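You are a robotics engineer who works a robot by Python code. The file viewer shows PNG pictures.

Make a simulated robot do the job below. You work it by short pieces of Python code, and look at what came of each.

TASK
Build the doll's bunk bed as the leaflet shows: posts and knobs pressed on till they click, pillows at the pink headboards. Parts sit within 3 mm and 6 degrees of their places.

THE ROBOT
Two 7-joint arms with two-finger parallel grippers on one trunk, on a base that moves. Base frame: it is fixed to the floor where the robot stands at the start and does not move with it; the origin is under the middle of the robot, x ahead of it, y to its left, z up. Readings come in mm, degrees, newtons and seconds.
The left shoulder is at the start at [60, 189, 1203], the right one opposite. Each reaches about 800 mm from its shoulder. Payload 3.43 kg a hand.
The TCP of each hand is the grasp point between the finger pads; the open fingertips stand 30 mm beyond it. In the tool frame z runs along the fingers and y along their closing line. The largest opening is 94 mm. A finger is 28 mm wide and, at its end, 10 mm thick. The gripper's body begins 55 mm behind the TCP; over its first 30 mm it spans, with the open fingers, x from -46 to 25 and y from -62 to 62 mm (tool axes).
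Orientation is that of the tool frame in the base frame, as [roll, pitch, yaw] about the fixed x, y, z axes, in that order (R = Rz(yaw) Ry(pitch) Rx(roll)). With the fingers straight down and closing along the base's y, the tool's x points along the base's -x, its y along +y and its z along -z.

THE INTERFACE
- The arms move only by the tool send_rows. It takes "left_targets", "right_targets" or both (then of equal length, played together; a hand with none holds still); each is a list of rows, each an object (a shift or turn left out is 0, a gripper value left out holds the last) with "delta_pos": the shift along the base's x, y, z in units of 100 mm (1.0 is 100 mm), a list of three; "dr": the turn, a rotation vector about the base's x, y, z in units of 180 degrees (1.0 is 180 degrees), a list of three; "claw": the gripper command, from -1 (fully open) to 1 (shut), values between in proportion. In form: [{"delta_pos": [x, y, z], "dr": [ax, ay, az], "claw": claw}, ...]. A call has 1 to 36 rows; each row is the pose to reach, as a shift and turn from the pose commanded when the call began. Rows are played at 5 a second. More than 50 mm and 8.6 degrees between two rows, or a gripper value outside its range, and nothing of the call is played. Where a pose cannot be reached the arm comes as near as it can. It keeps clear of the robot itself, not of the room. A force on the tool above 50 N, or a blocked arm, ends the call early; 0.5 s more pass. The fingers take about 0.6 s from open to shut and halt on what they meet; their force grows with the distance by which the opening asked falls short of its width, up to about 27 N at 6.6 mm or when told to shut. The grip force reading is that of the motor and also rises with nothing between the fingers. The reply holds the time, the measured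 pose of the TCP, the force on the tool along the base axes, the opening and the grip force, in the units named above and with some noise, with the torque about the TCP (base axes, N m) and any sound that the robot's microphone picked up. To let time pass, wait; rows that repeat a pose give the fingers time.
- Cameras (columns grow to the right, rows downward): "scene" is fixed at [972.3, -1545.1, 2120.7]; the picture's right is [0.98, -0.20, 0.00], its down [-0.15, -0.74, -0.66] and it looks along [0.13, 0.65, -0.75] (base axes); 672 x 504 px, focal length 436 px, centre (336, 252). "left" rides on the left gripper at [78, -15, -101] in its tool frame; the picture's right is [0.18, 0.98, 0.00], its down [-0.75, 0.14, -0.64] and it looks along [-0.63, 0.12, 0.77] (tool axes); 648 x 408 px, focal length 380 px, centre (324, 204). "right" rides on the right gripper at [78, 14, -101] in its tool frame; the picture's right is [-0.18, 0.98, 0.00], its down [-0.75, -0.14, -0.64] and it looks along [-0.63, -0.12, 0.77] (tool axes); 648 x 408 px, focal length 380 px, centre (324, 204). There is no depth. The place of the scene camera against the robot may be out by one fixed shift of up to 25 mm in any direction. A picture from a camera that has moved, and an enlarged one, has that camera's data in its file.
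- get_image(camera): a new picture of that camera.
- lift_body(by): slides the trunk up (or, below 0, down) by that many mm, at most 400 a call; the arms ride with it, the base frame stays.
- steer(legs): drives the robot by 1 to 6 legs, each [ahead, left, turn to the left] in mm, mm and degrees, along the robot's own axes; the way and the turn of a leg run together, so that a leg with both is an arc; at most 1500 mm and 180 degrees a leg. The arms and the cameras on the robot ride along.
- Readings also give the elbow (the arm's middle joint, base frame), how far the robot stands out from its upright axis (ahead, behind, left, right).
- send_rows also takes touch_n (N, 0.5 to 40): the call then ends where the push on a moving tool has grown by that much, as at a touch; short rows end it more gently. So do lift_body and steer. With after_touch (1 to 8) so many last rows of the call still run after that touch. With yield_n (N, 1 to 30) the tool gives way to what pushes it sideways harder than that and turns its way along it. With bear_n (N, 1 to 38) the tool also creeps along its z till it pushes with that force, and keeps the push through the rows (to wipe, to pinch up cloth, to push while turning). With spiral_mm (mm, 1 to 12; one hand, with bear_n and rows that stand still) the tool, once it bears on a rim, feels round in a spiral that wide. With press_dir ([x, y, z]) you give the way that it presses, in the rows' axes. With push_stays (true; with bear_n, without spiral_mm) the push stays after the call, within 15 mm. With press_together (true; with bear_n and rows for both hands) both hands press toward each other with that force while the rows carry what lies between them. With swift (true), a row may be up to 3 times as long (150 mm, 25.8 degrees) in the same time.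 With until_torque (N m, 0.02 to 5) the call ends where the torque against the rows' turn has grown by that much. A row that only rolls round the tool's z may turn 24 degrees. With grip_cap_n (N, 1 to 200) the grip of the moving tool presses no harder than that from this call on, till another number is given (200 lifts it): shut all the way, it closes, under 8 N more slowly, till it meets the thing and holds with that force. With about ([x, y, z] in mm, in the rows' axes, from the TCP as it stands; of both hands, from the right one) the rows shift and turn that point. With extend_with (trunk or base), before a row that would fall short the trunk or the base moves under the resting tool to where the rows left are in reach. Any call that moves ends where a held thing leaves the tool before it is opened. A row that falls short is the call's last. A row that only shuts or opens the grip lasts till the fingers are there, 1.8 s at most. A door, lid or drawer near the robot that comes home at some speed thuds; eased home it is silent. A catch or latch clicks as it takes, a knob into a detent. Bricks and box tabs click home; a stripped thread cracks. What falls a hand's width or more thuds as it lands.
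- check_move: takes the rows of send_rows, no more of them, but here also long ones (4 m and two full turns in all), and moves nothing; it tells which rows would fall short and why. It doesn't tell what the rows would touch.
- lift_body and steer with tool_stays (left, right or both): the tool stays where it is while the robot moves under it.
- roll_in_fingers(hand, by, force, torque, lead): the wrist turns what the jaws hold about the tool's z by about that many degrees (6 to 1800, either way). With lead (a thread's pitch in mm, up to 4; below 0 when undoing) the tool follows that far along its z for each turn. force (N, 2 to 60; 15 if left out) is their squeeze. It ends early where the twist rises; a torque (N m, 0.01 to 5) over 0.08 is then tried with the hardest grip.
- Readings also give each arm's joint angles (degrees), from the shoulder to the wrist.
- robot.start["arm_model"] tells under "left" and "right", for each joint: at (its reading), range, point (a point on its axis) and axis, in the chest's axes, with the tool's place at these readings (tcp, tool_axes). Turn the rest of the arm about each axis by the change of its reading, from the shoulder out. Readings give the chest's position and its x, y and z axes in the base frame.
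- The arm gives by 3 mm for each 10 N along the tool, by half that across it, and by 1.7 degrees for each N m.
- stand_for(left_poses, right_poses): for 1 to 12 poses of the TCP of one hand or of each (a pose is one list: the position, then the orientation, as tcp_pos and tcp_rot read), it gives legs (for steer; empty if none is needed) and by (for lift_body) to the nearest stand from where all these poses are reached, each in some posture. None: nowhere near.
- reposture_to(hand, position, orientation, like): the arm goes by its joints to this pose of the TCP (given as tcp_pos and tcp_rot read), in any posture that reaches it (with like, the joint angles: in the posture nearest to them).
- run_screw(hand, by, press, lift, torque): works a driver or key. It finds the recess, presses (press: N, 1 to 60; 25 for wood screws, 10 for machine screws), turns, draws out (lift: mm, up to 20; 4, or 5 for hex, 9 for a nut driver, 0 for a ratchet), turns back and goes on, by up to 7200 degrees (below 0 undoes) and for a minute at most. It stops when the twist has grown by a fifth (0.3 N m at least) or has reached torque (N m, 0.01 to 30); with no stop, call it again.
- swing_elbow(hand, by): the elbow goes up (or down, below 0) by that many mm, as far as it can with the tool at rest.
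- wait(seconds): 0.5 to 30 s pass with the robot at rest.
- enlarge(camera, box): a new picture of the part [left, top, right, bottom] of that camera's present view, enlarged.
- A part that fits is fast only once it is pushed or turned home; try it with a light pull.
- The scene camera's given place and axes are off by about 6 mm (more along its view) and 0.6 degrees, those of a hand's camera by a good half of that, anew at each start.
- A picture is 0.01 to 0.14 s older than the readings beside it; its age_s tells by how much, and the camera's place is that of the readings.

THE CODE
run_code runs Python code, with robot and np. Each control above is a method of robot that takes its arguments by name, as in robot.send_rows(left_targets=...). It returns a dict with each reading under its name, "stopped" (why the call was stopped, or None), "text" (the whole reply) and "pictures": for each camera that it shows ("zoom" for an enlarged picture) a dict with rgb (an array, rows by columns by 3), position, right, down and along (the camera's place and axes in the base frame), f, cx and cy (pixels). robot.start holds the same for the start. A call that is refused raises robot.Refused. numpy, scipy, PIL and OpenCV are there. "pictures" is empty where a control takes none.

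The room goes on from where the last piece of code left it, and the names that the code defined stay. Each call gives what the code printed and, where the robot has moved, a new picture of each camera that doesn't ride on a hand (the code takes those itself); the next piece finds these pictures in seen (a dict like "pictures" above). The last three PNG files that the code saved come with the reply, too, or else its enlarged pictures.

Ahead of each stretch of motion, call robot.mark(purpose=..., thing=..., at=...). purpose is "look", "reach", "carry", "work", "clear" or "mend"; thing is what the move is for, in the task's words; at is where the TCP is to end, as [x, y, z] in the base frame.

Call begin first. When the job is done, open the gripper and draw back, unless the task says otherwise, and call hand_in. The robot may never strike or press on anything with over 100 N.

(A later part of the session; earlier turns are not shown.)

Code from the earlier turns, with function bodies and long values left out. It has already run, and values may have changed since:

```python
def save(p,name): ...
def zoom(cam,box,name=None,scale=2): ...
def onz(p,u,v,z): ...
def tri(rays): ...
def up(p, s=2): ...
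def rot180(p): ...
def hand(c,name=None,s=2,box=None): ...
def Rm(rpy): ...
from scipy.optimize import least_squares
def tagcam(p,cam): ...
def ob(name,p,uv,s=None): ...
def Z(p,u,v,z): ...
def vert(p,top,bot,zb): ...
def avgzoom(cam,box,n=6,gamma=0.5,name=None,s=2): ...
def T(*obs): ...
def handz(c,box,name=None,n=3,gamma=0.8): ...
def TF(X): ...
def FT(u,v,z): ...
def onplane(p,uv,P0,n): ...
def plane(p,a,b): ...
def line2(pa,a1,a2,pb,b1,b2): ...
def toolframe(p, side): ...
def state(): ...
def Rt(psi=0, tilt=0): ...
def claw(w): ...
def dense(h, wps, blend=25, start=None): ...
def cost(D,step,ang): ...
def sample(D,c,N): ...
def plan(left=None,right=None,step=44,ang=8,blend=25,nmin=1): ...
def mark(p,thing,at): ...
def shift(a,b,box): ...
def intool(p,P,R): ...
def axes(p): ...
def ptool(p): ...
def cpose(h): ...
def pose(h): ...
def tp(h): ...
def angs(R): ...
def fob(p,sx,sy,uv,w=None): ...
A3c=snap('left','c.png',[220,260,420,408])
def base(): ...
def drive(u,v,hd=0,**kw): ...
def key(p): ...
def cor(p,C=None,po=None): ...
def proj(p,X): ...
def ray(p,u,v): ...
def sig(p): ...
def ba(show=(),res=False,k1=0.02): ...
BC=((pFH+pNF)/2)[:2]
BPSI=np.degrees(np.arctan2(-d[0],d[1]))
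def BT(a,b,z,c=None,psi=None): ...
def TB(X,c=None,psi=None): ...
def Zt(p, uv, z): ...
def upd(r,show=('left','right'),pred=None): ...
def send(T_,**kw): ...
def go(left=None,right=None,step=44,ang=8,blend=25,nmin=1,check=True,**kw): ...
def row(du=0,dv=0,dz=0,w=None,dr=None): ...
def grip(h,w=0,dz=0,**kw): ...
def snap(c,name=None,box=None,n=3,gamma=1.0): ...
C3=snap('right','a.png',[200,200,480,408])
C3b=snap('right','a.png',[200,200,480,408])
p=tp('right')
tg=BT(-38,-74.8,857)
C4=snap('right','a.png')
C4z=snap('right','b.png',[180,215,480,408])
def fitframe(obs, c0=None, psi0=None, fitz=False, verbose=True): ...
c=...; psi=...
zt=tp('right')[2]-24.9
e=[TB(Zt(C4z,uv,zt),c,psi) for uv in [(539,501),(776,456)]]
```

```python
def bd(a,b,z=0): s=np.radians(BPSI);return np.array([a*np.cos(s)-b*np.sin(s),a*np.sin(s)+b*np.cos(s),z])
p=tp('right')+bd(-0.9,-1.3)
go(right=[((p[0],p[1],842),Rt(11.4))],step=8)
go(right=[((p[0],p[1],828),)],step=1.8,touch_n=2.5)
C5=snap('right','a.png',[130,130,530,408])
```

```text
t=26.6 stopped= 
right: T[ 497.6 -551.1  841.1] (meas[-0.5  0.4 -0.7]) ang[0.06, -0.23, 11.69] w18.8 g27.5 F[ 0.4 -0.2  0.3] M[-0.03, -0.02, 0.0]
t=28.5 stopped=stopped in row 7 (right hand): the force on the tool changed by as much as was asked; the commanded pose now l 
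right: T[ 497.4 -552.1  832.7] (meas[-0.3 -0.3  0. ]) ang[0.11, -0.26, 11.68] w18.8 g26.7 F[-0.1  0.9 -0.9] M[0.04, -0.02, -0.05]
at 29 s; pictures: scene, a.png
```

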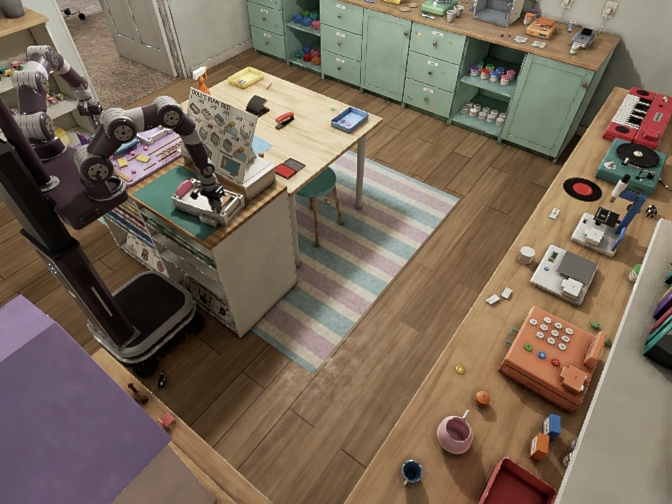

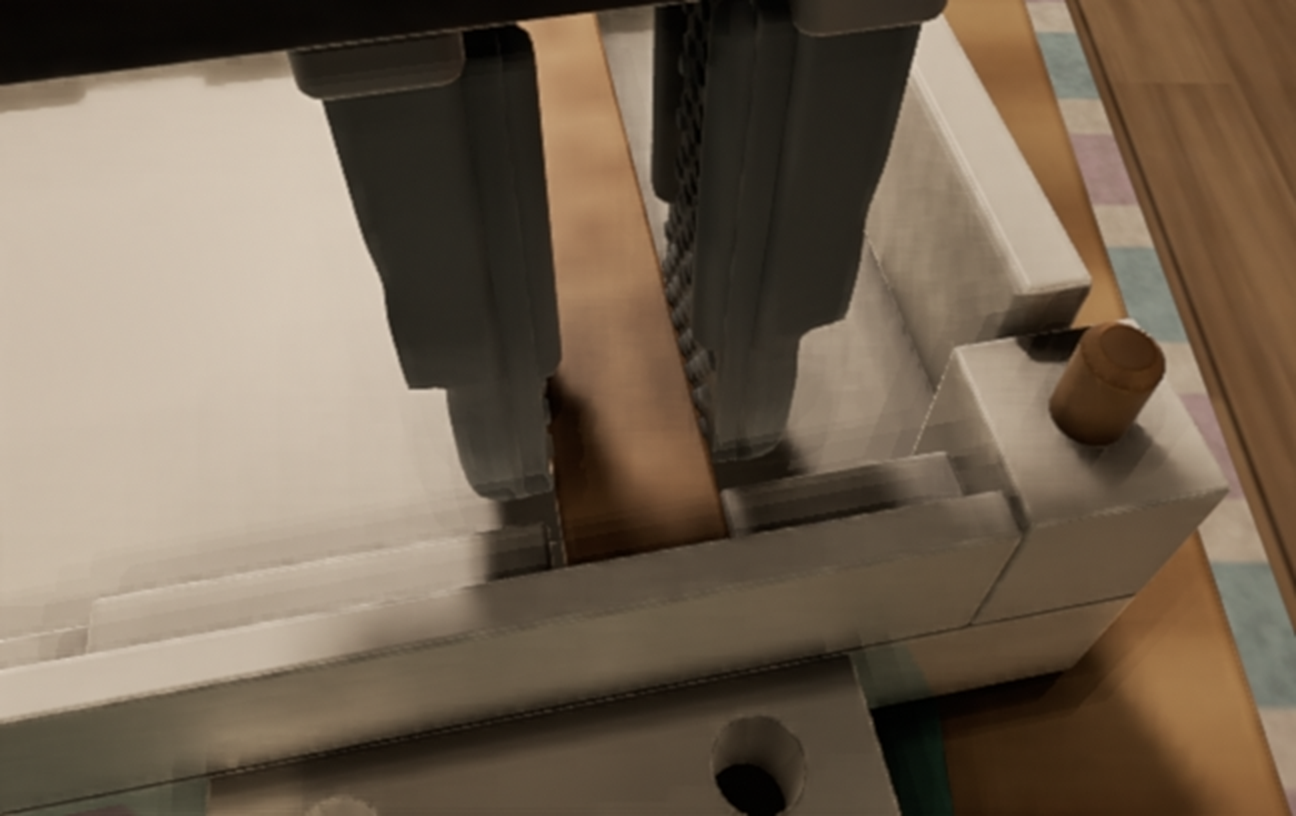

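```python
mark('clear','slat',(497,-552,880))
grip('right',32)
p=tp('right');tg=BT(-35.6,0,856)
mark('carry','slat',BT(-35.6,0,832))
go(right=[((p[0],p[1],885),),((400,-730,950),Rt(0),60)],left=[((492,0,915),Rt(25)),((tg[0],tg[1]+50,905),Rt(BPSI)),(tg,)],blend=40);
D1=snap('left','a.png');D1z=snap('left','b.png',[160,215,460,408])
SS=snap('scene','c.png',[168,170,252,233])
```

```text
t=29.1 stopped= {'left_mean force': [0.03, -0.11, 0.04], 'right_mean force': [-0.23, 0.78, -0.4]}
right: T[ 497.1 -552.7  833.3] (meas[-0.3 -0.6  0.5]) ang[0.02, -0.24, 11.69] w31.9 g0.0 F[ 0.1 -0.5 -0.7] M[-0.02, -0.02, 0.04]
t=34.5 stopped= 
left: T[ 485.1 -480.5  856.5] (meas[-0.  -0.1  0. ]) ang[0.01, -0.19, 11.47] w18.8 g26.7 F[ 0.2 -0.5 -0.4] M[0.01, 0.01, 0.04]
right: T[ 399.8 -729.7  950. ] (meas[-0.   0.1 -0. ]) ang[0.28, 0.02, 0.07] w60.1 g0.1 F[-1.   0.2  0.6] M[-0.03, -0.02, 0.01]
at 34 s; pictures: scene, a.png, b.png, c.png
```

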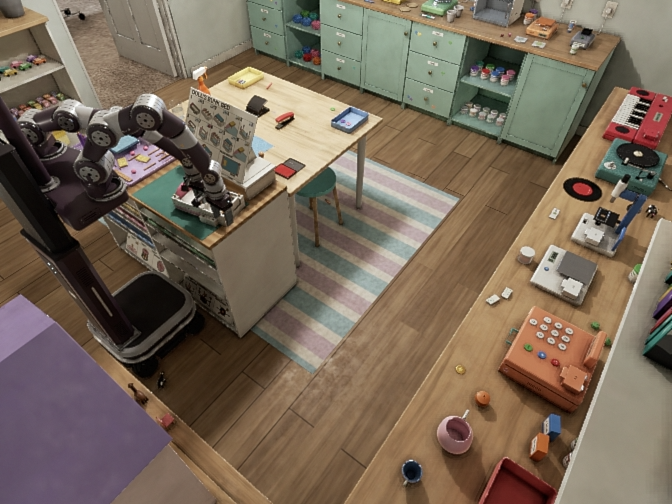

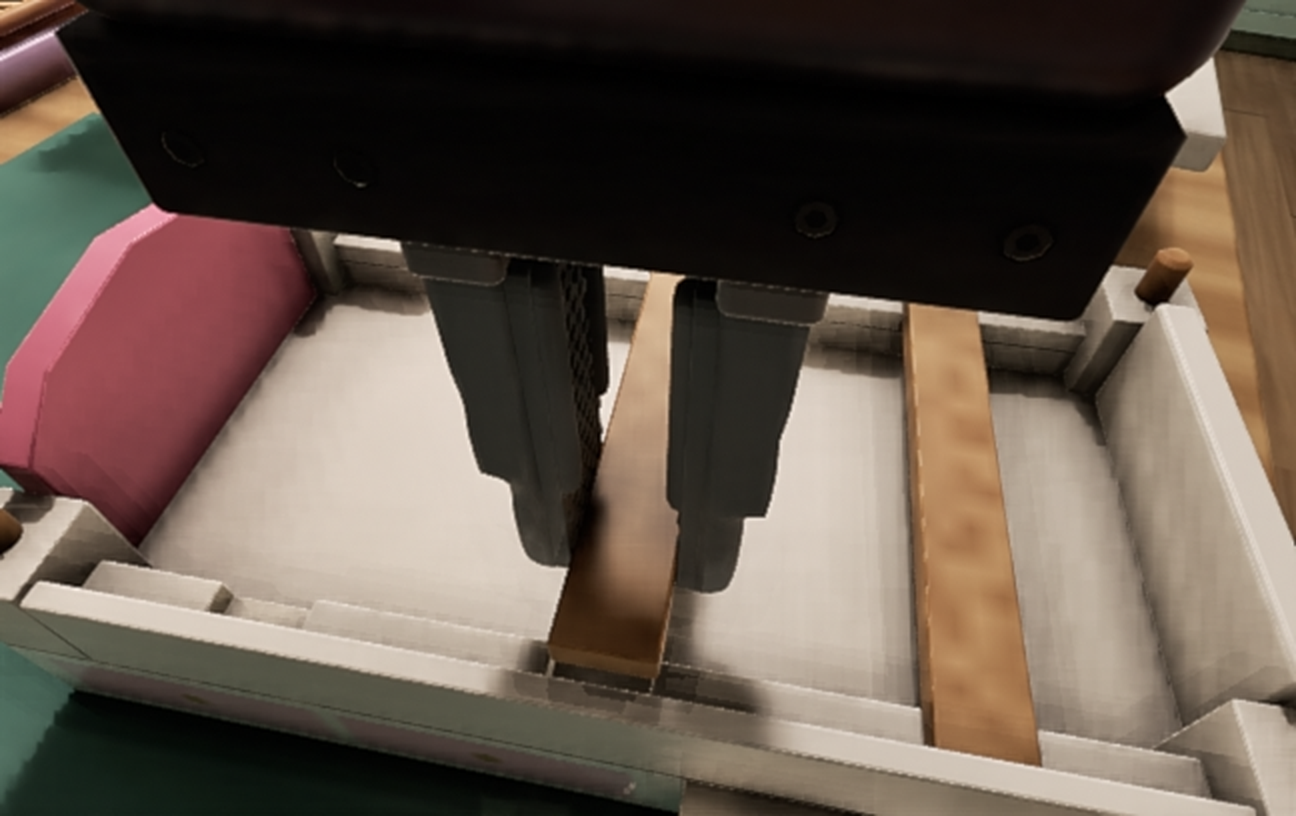

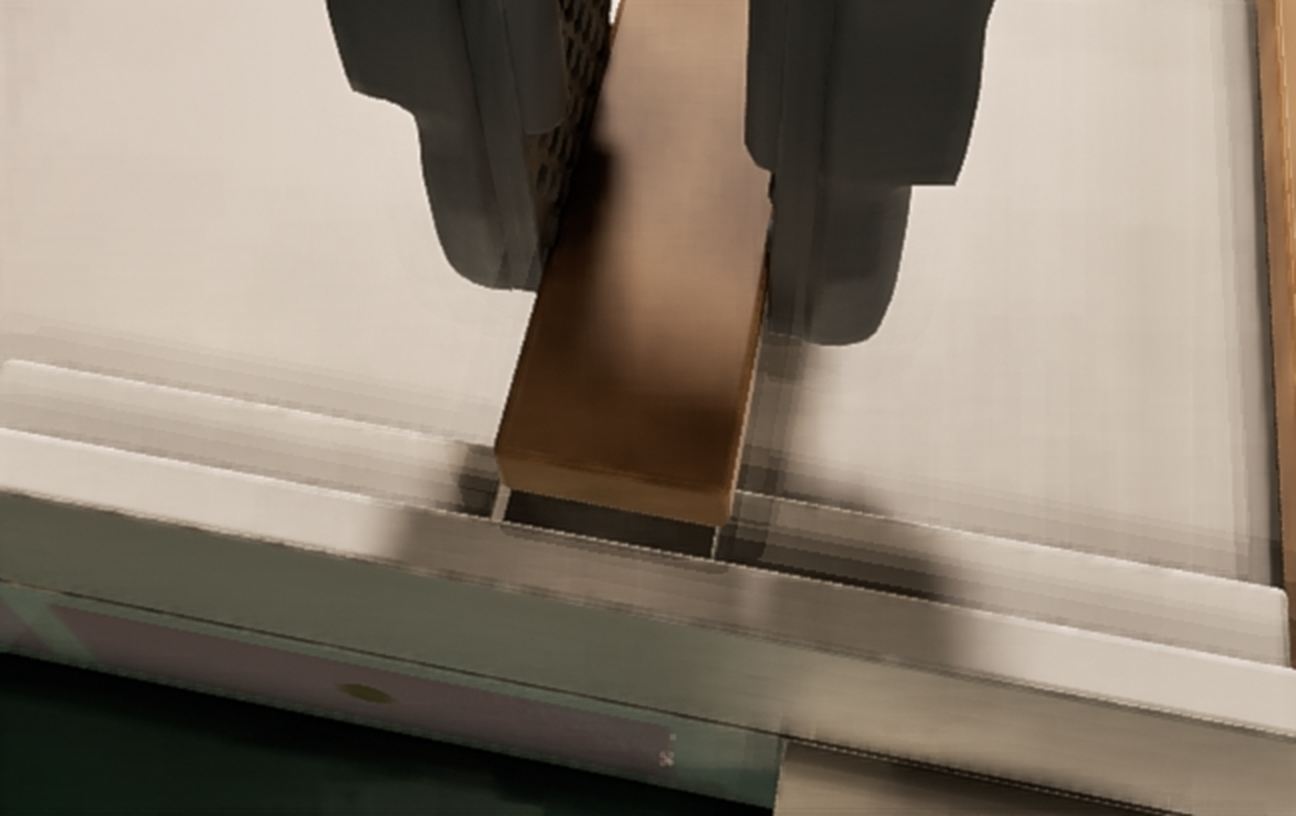

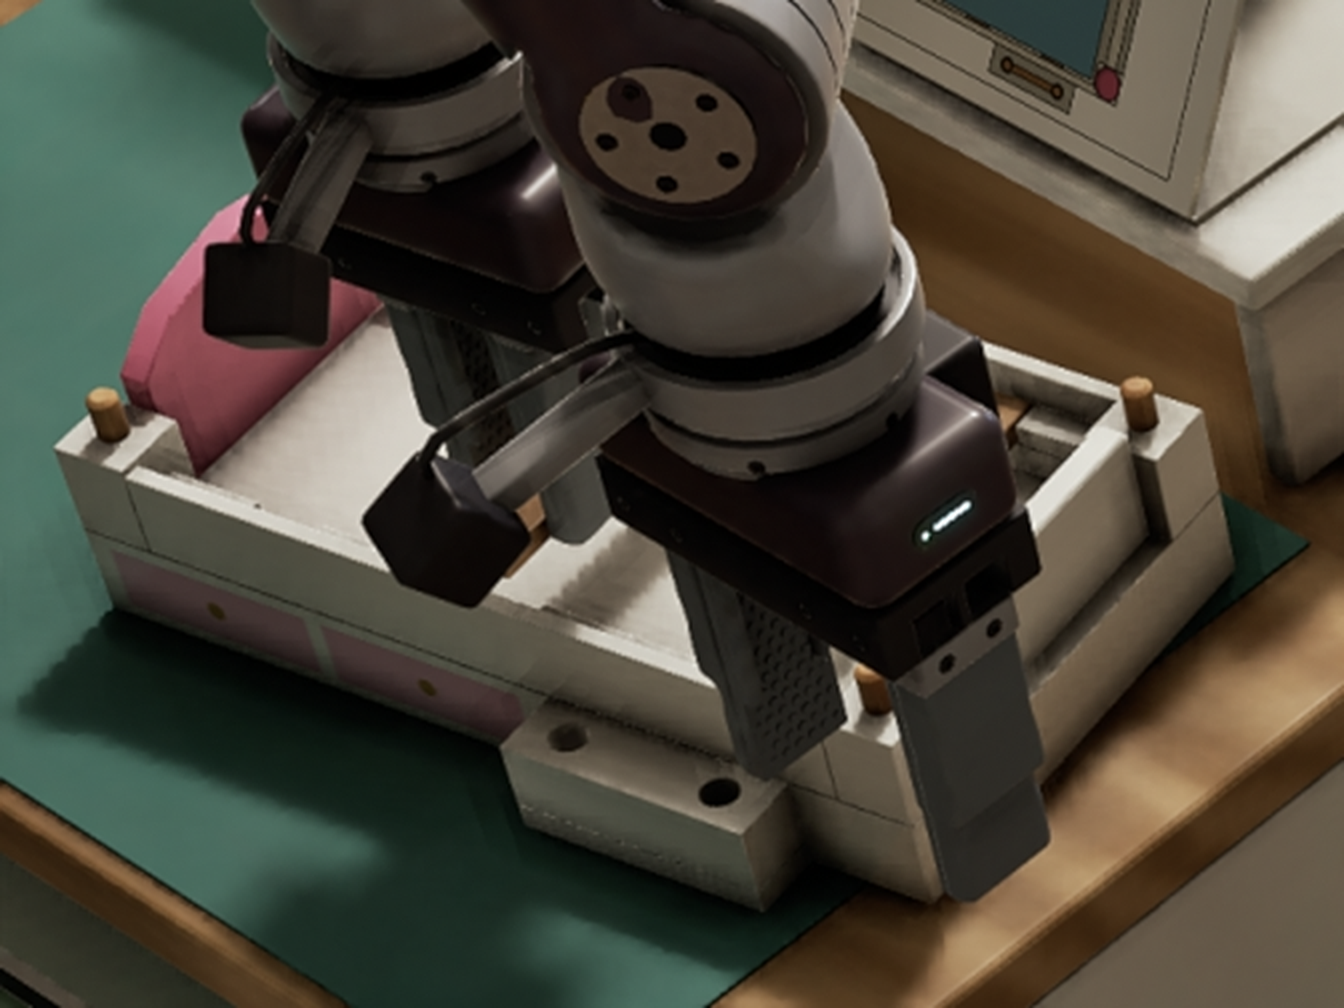

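```python
c,psi=fitframe([(D1z,(-58.4,63.8,807),(6,360)),(D1z,(-58.4,-63.8,807),(1285,590)),(D1,(-58.4,85.8,807),(223,581)),(D1,(-51,115.8,820.5),(86,500)),(D1,(-51,-115.8,820.5),(1234,700)),(D1,(62.8,-127.7,833.5),(1176,258))],fitz=True)
zt=tp('left')[2]-23.8
print([TB(Zt(D1z,uv,zt),c,psi) for uv in [(495,449),(733,489)]],TB(tp('left'),c,psi))
print([TB(Zt(D1,uv,zt),c,psi) for uv in [(650,273),(548,649)]],[TB(Zt(D1z,uv,807),c,psi) for uv in [(492,518),(714,558)]],[TB(Zt(D1z,uv,820.5),c,psi) for uv in [(492,519),(714,560)]])
print('foot slat',[TB(Zt(D1,uv,807.7),c,psi) for uv in [(910,305),(977,311),(935,745),(1040,762)]])
```

```text
frame [ 521.1 -470.1] 11.47 dz 0.31 res [[-0.2, -0.4], [-0.0, 1.0], [-0.3, 1.3], [0.9, -0.2], [-0.3, -2.1], [0.5, -0.3]]
[array([-68.6,   6.8, 832.7]), array([-68.3, -13. , 832.7])] [-37.4  -3.  856.5]
[array([ 32.3,   7.2, 832.7]), array([-69.7,   6.4, 832.7])] [array([-65.1,  10.6, 807. ]), array([-64.9, -11. , 807. ])] [array([-69.9,   7.9, 820.5]), array([-69.9, -11.8, 820.5])]
foot slat [array([ 62. , -66.1, 807.7]), array([ 63. , -85.4, 807.7]), array([-64.8, -65.9, 807.7]), array([-64.3, -85.2, 807.7])]
at 34 s; pictures: none, as the robot has not moved
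```

```python
def lower(h,da,db,zfast,zend,psi=None,touch=2.5,step=1.8):
    p=tp(h)+bd(da,db)
    go(**{h:[((p[0],p[1],zfast),None if psi is None else Rt(psi))]},step=8)
    go(**{h:[((p[0],p[1],zend),)]},step=step,touch_n=touch)
lower('left',0.5,3.1,841,827)
D2=snap('left','a.png')
```

```text
t=35.4 stopped= 
left: T[ 484.3 -478.   844.5] (meas[-0.4 -0.4  0.2]) ang[-0.38, 0.31, 11.52] w18.6 g26.7 F[-1.9 -2.4  7.4] M[-0.14, 0.31, 0.06]
t=36.4 stopped=stopped in row 2 (left hand): the force on the tool changed by as much as was asked; the commanded pose now li 
left: T[ 483.9 -477.2  844.4] (meas[-0.3  0.1  0. ]) ang[-0.41, 0.29, 11.44] w18.7 g26.8 F[ 0.5 -0.   0.3] M[-0.02, -0.01, -0.05]
at 36 s; pictures: scene, a.png
```

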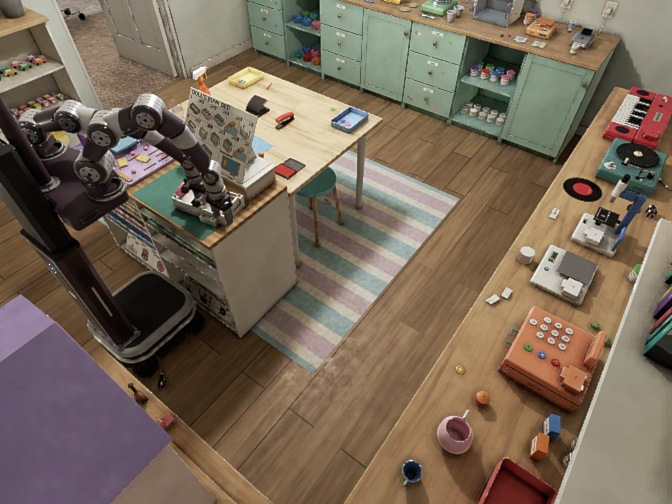

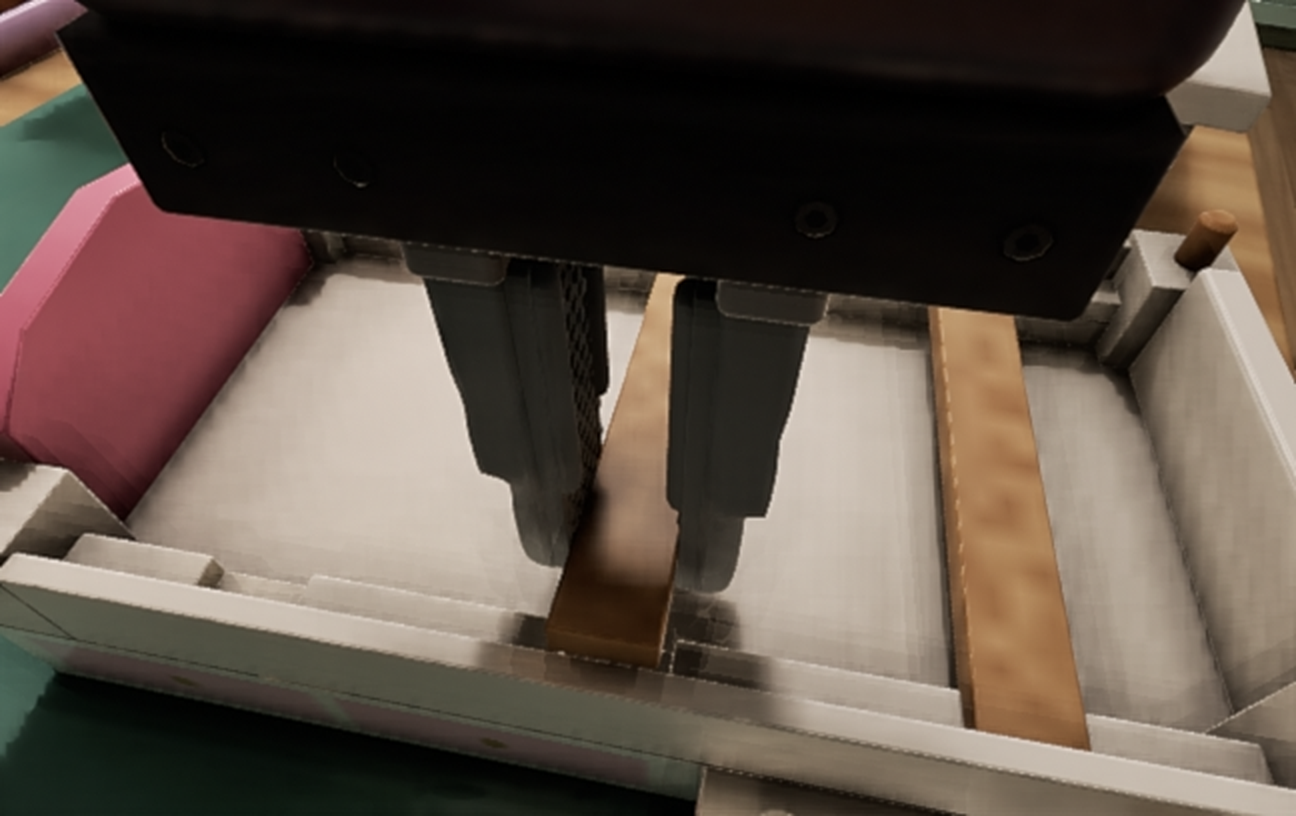

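```python
D2z=snap('left','b.png',[200,250,420,390],gamma=0.7)
D2y=snap('left','c.png',[240,110,400,230],gamma=0.7)
SS=snap('scene','a.png',[176,176,236,221])
```

```text
at 36 s; pictures: b.png, c.png, a.png
```

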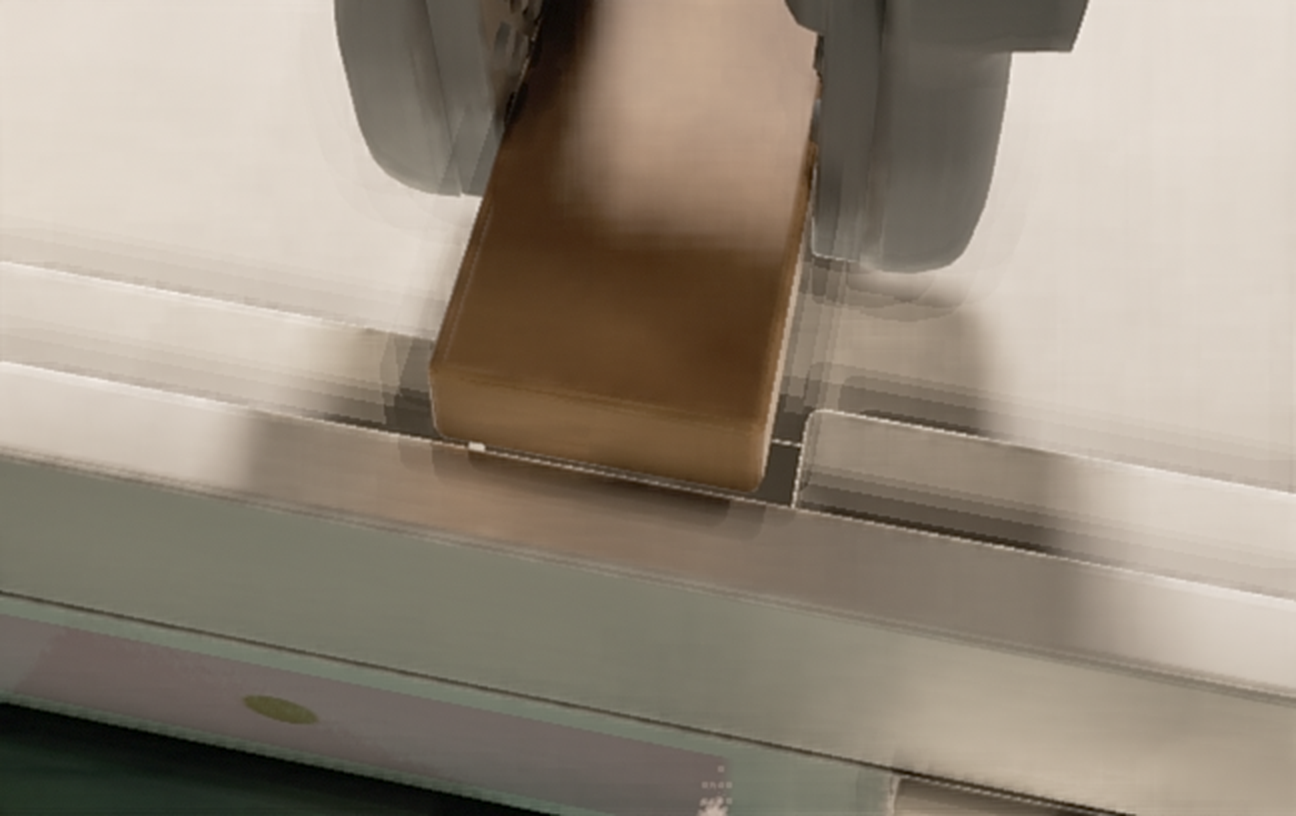

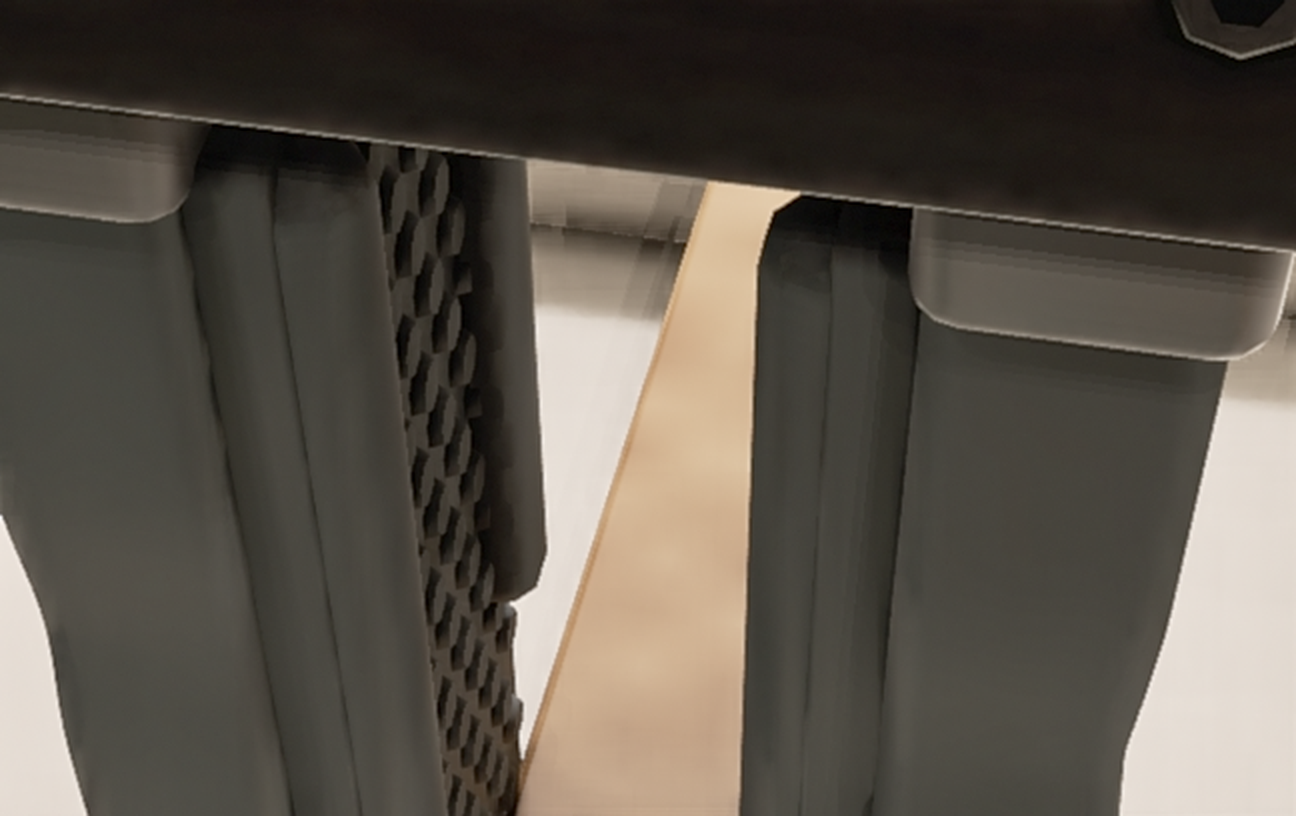

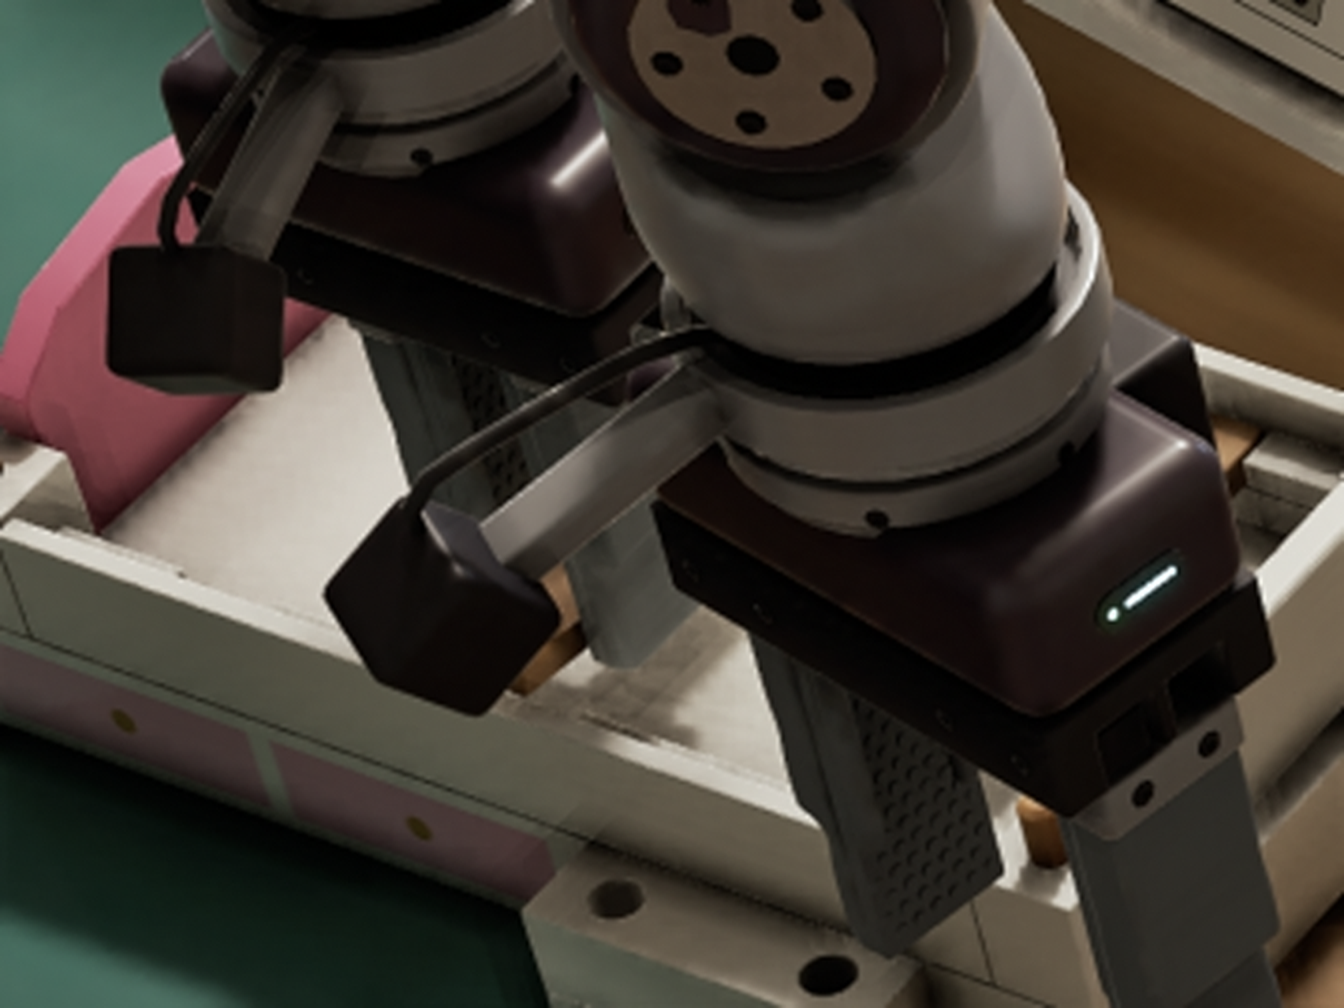

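```python
def toolray(p,uv):
    P,R=ptool(p);o,d=ray(cor(p,None,{}),*uv);return R.T@(o-P),R.T@d
def pairdepth(p,a,b,w):
    # two points at equal tool z, w apart
    (o,d1),(_,d2)=toolray(p,a),toolray(p,b)
    e1,e2=d1/d1[2],d2/d2[2];t=w/np.linalg.norm(e1-e2);return o+e1*t,o+e2*t
def ony(p,uv,y):
    o,d=toolray(p,uv);return o+d*(y-o[1])/d[1]
print('before',pairdepth(D1z,(495,449),(733,489),19.8),pairdepth(A3c,(393,343),(704,397),19.8))
print('now',pairdepth(D2z,(430,364),(767,419),19.8),pairdepth(D2z,(436,436),(760,492),19.8))
print('left edge before',[ony(D1,uv,10.) for uv in [(650,273),(548,649)]],'now',[ony(D2y,uv,10.) for uv in [(707,181),(518,800)]],ony(D2z,(430,364),10))
c,psi=fitframe([(D2z,(-58.4,-11,807),(812,409)),(D2,(-58.4,63.8,807),(313,575)),(D2,(-58.4,-63.8,807),(959,690)),(D2,(-58.4,85.8,807),(212,556)),(D2,(-51,115.8,820.5),(70,469)),(D2,(62.8,-127.7,833.5),(1217,219))],fitz=True)
print([TB(Zt(D2z,uv,820.7),c,psi) for uv in [(436,436),(760,492),(470,449),(793,508)]],TB(tp('left'),c,psi))
```

```text
before (array([31.2,  9.9, 23.8]), array([31. , -9.9, 23.8])) (array([31.6,  9.8, 23.7]), array([ 31.5, -10. ,  23.7]))
now (array([30.4, 10. , 18.6]), array([30.1, -9.8, 18.6])) (array([31.6, 10.1, 26.2]), array([31.4, -9.7, 26.2]))
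left edge before [array([-68.3,  10. ,  23. ]), array([31.4, 10. , 26.3])] now [array([-79.9,  10. ,  32.5]), array([-11.6,  10. ,  26.1])] [30.4 10.  18.6]
frame [ 520.6 -470.5] 11.58 dz 0.38 res [[0.4, -0.5], [-0.1, -0.0], [-0.3, 0.2], [0.7, 0.8], [-1.4, -0.5], [-0.0, 0.8]]
[array([-69.9,  10.3, 820.7]), array([-69.7,  -9.1, 820.7]), array([-70.3,   8.1, 820.7]), array([-70.2, -11.2, 820.7])] [-37.3   0.8 844.4]
at 36 s; pictures: none, as the robot has not moved
```

```python
mark('mend','slat',BT(-35,0,832))
d=bd(2.3,-0.5)
send({'left_targets':[row(d[0]*.6,d[1]*.6,0.8),row(d[0],d[1],0.8),row(d[0],d[1],0)]})
p=tp('left');go(left=[((p[0],p[1],829),)],step=1.8,touch_n=6)
D3=snap('left','a.png');D3z=snap('left','b.png',[200,250,420,390],gamma=0.7)
```

```text
t=37.2 stopped= 
left: T[ 486.2 -477.1  844.7] (meas[-0.   0.1  0.2]) ang[0.01, 0.08, 11.47] w18.7 g26.9 F[-2.4 -0.9 -0.1] M[0.0, 0.05, 0.02]
t=39.5 stopped=stopped in row 9 (left hand): the force on the tool changed by as much as was asked; the commanded pose now li 
left: T[ 485.8 -476.6  836.1] (meas[-0.4  0.7  0. ]) ang[0.17, -0.23, 11.29] w18.7 g26.7 F[-3.8 -1.5  0.5] M[0.0, -0.01, -0.04]
at 39 s; pictures: scene, a.png, b.png
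```

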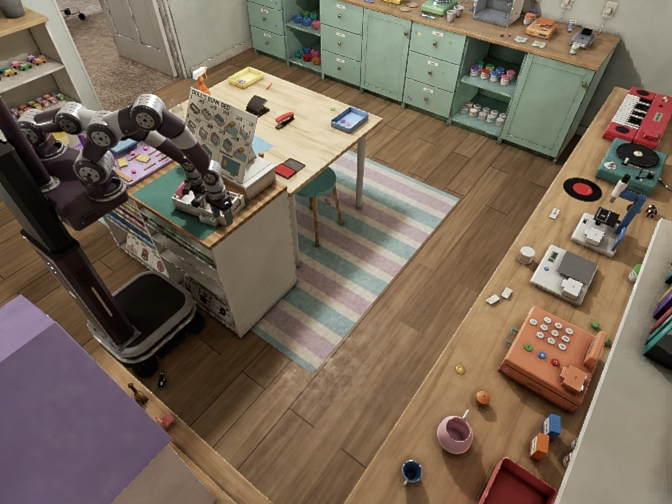

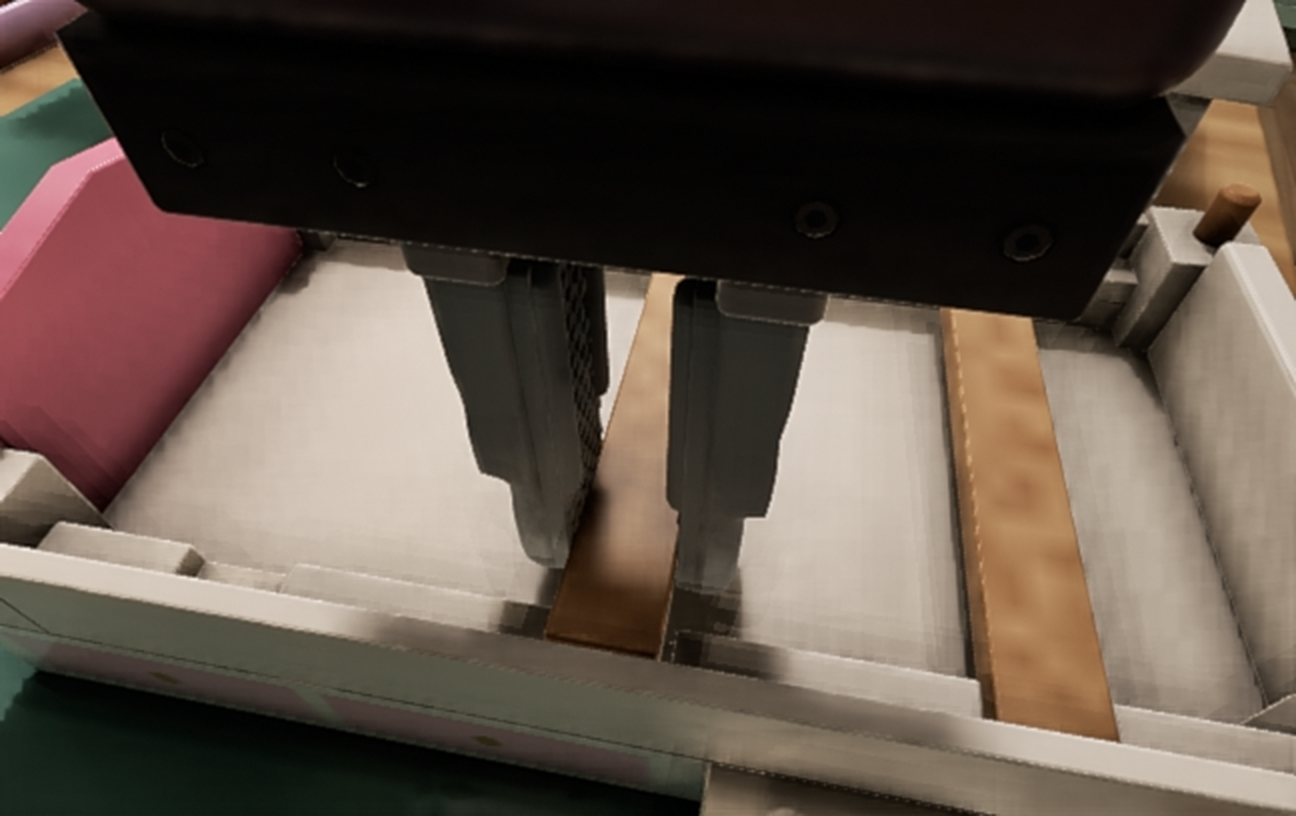

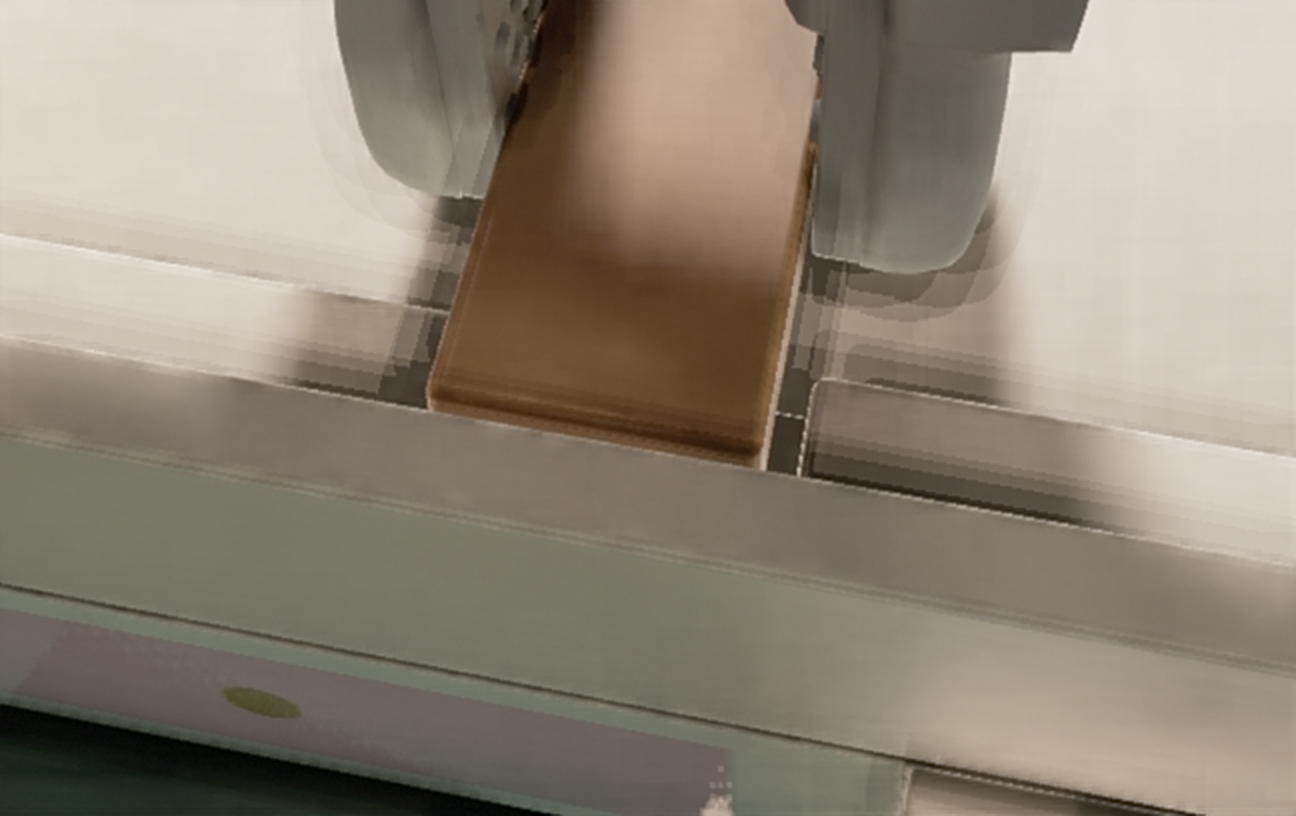

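```python
p=tp('left')+bd(-0.8,-0.8)
go(left=[((p[0],p[1],p[2]-1),),((p[0],p[1],828),)],step=1.5,touch_n=7)
D3=snap('left','a.png');D3z=snap('left','b.png',[200,250,420,390],gamma=0.7)
```

```text
t=41.0 stopped=stopped in row 5 (left hand): the force on the tool changed by as much as was asked; the commanded pose now li 
left: T[ 485.4 -476.3  836. ] (meas[0.1 0.3 0. ]) ang[0.18, -0.3, 11.38] w18.7 g26.7 F[-4.2 -1.5  0.6] M[-0.03, 0.01, -0.01]
at 41 s; pictures: scene, a.png, b.png
```

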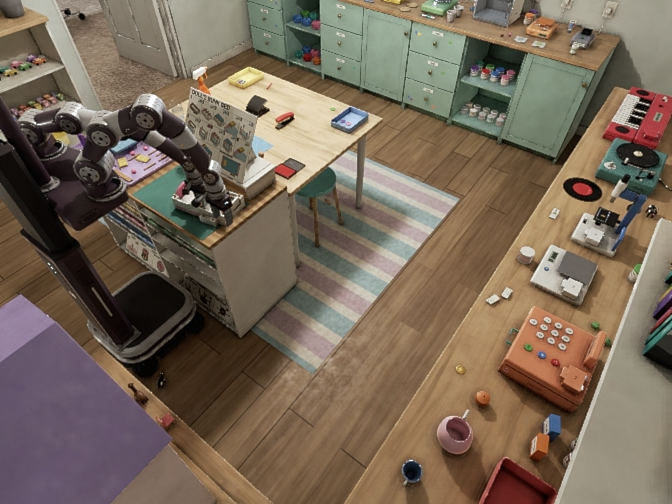

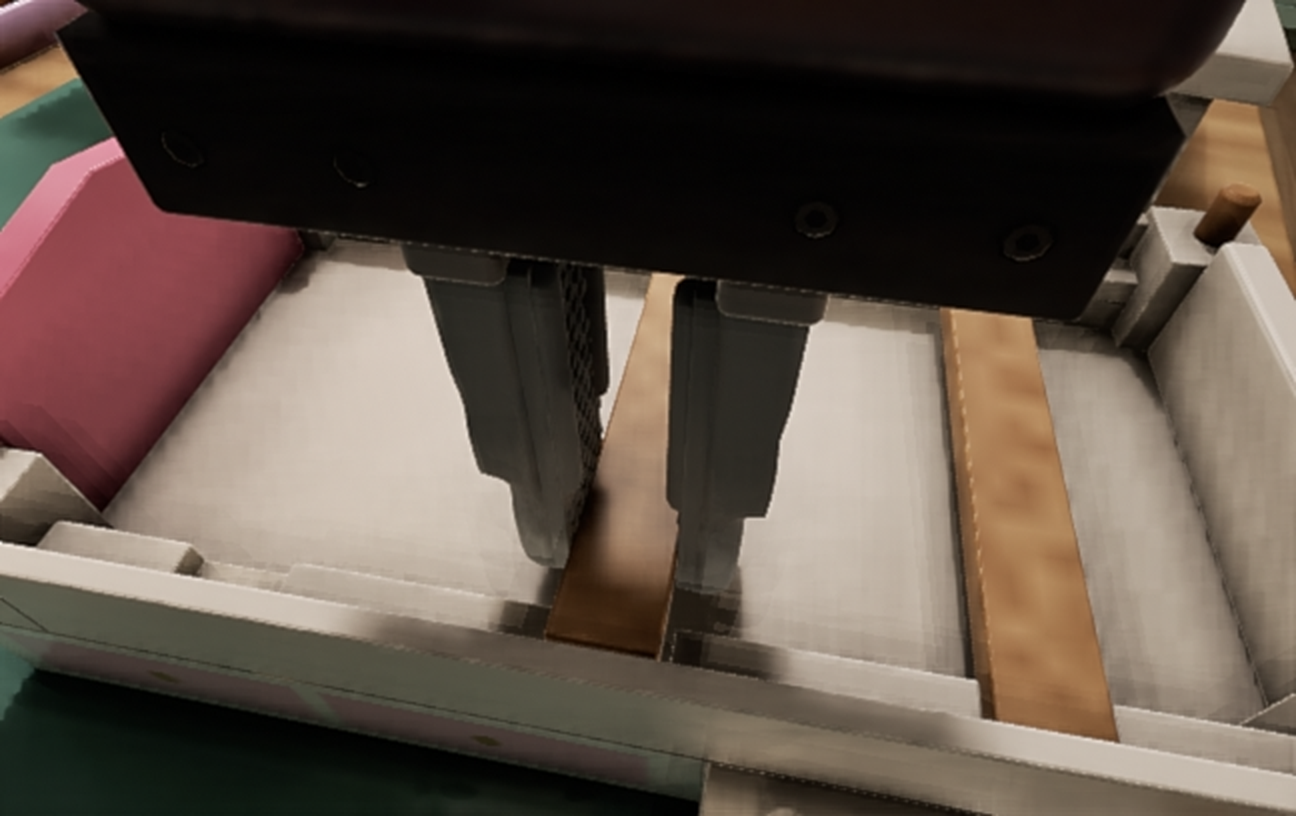

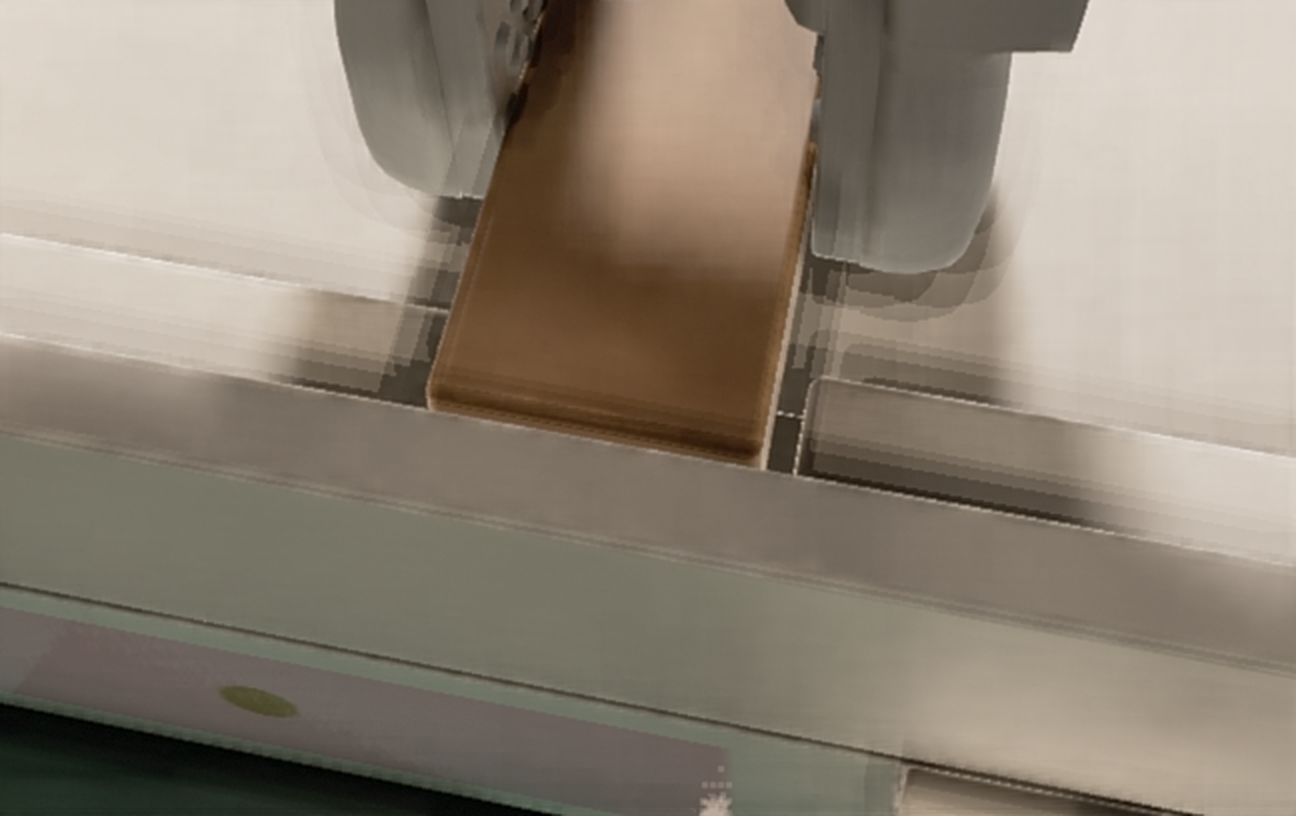

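```python
e=pairdepth(D3z,(428,388),(763,443),19.8);print(e)
P,R=ptool(D3z);E=[TF(P+R@x) for x in e];n=Zt(D3z,(814,378),807.3)
print([TB(x)-TB(n)+[-58.4,-11,807.3] for x in E])
```

```text
(array([31.2, 10.1, 20.3]), array([30.8, -9.7, 20.3]))
[array([-66.8,  10.7, 815.6]), array([-66.5,  -9.1, 815.6])]
at 41 s; pictures: none, as the robot has not moved
```

```python
d=bd(-1.2,-1.4)
send({'left_targets':[row(d[0]*.5,d[1]*.5,1.5),row(d[0],d[1],1.5),row(d[0],d[1],0.5)]})
p=tp('left');go(left=[((p[0],p[1],828),)],step=1.5,touch_n=7)
D3=snap('left','a.png');D3z=snap('left','b.png',[200,250,420,390],gamma=0.7)
```

```text
t=41.8 stopped= 
left: T[ 485.1 -476.   836.6] (meas[0.2 0.1 0.1]) ang[0.16, -0.24, 11.28] w18.7 g26.9 F[-0.2 -0.4  0.1] M[-0.0, 0.01, -0.04]
t=43.3 stopped=stopped in row 5 (left hand): the force on the tool changed by as much as was asked; the commanded pose now li 
left: T[ 485.7 -476.9  834.8] (meas[ 0.6 -0.8  0. ]) ang[0.16, -0.27, 11.34] w18.7 g27.2 F[-0.9  0.2 -0.5] M[0.01, 0.04, 0.08]
at 43 s; pictures: scene, a.png, b.png
```

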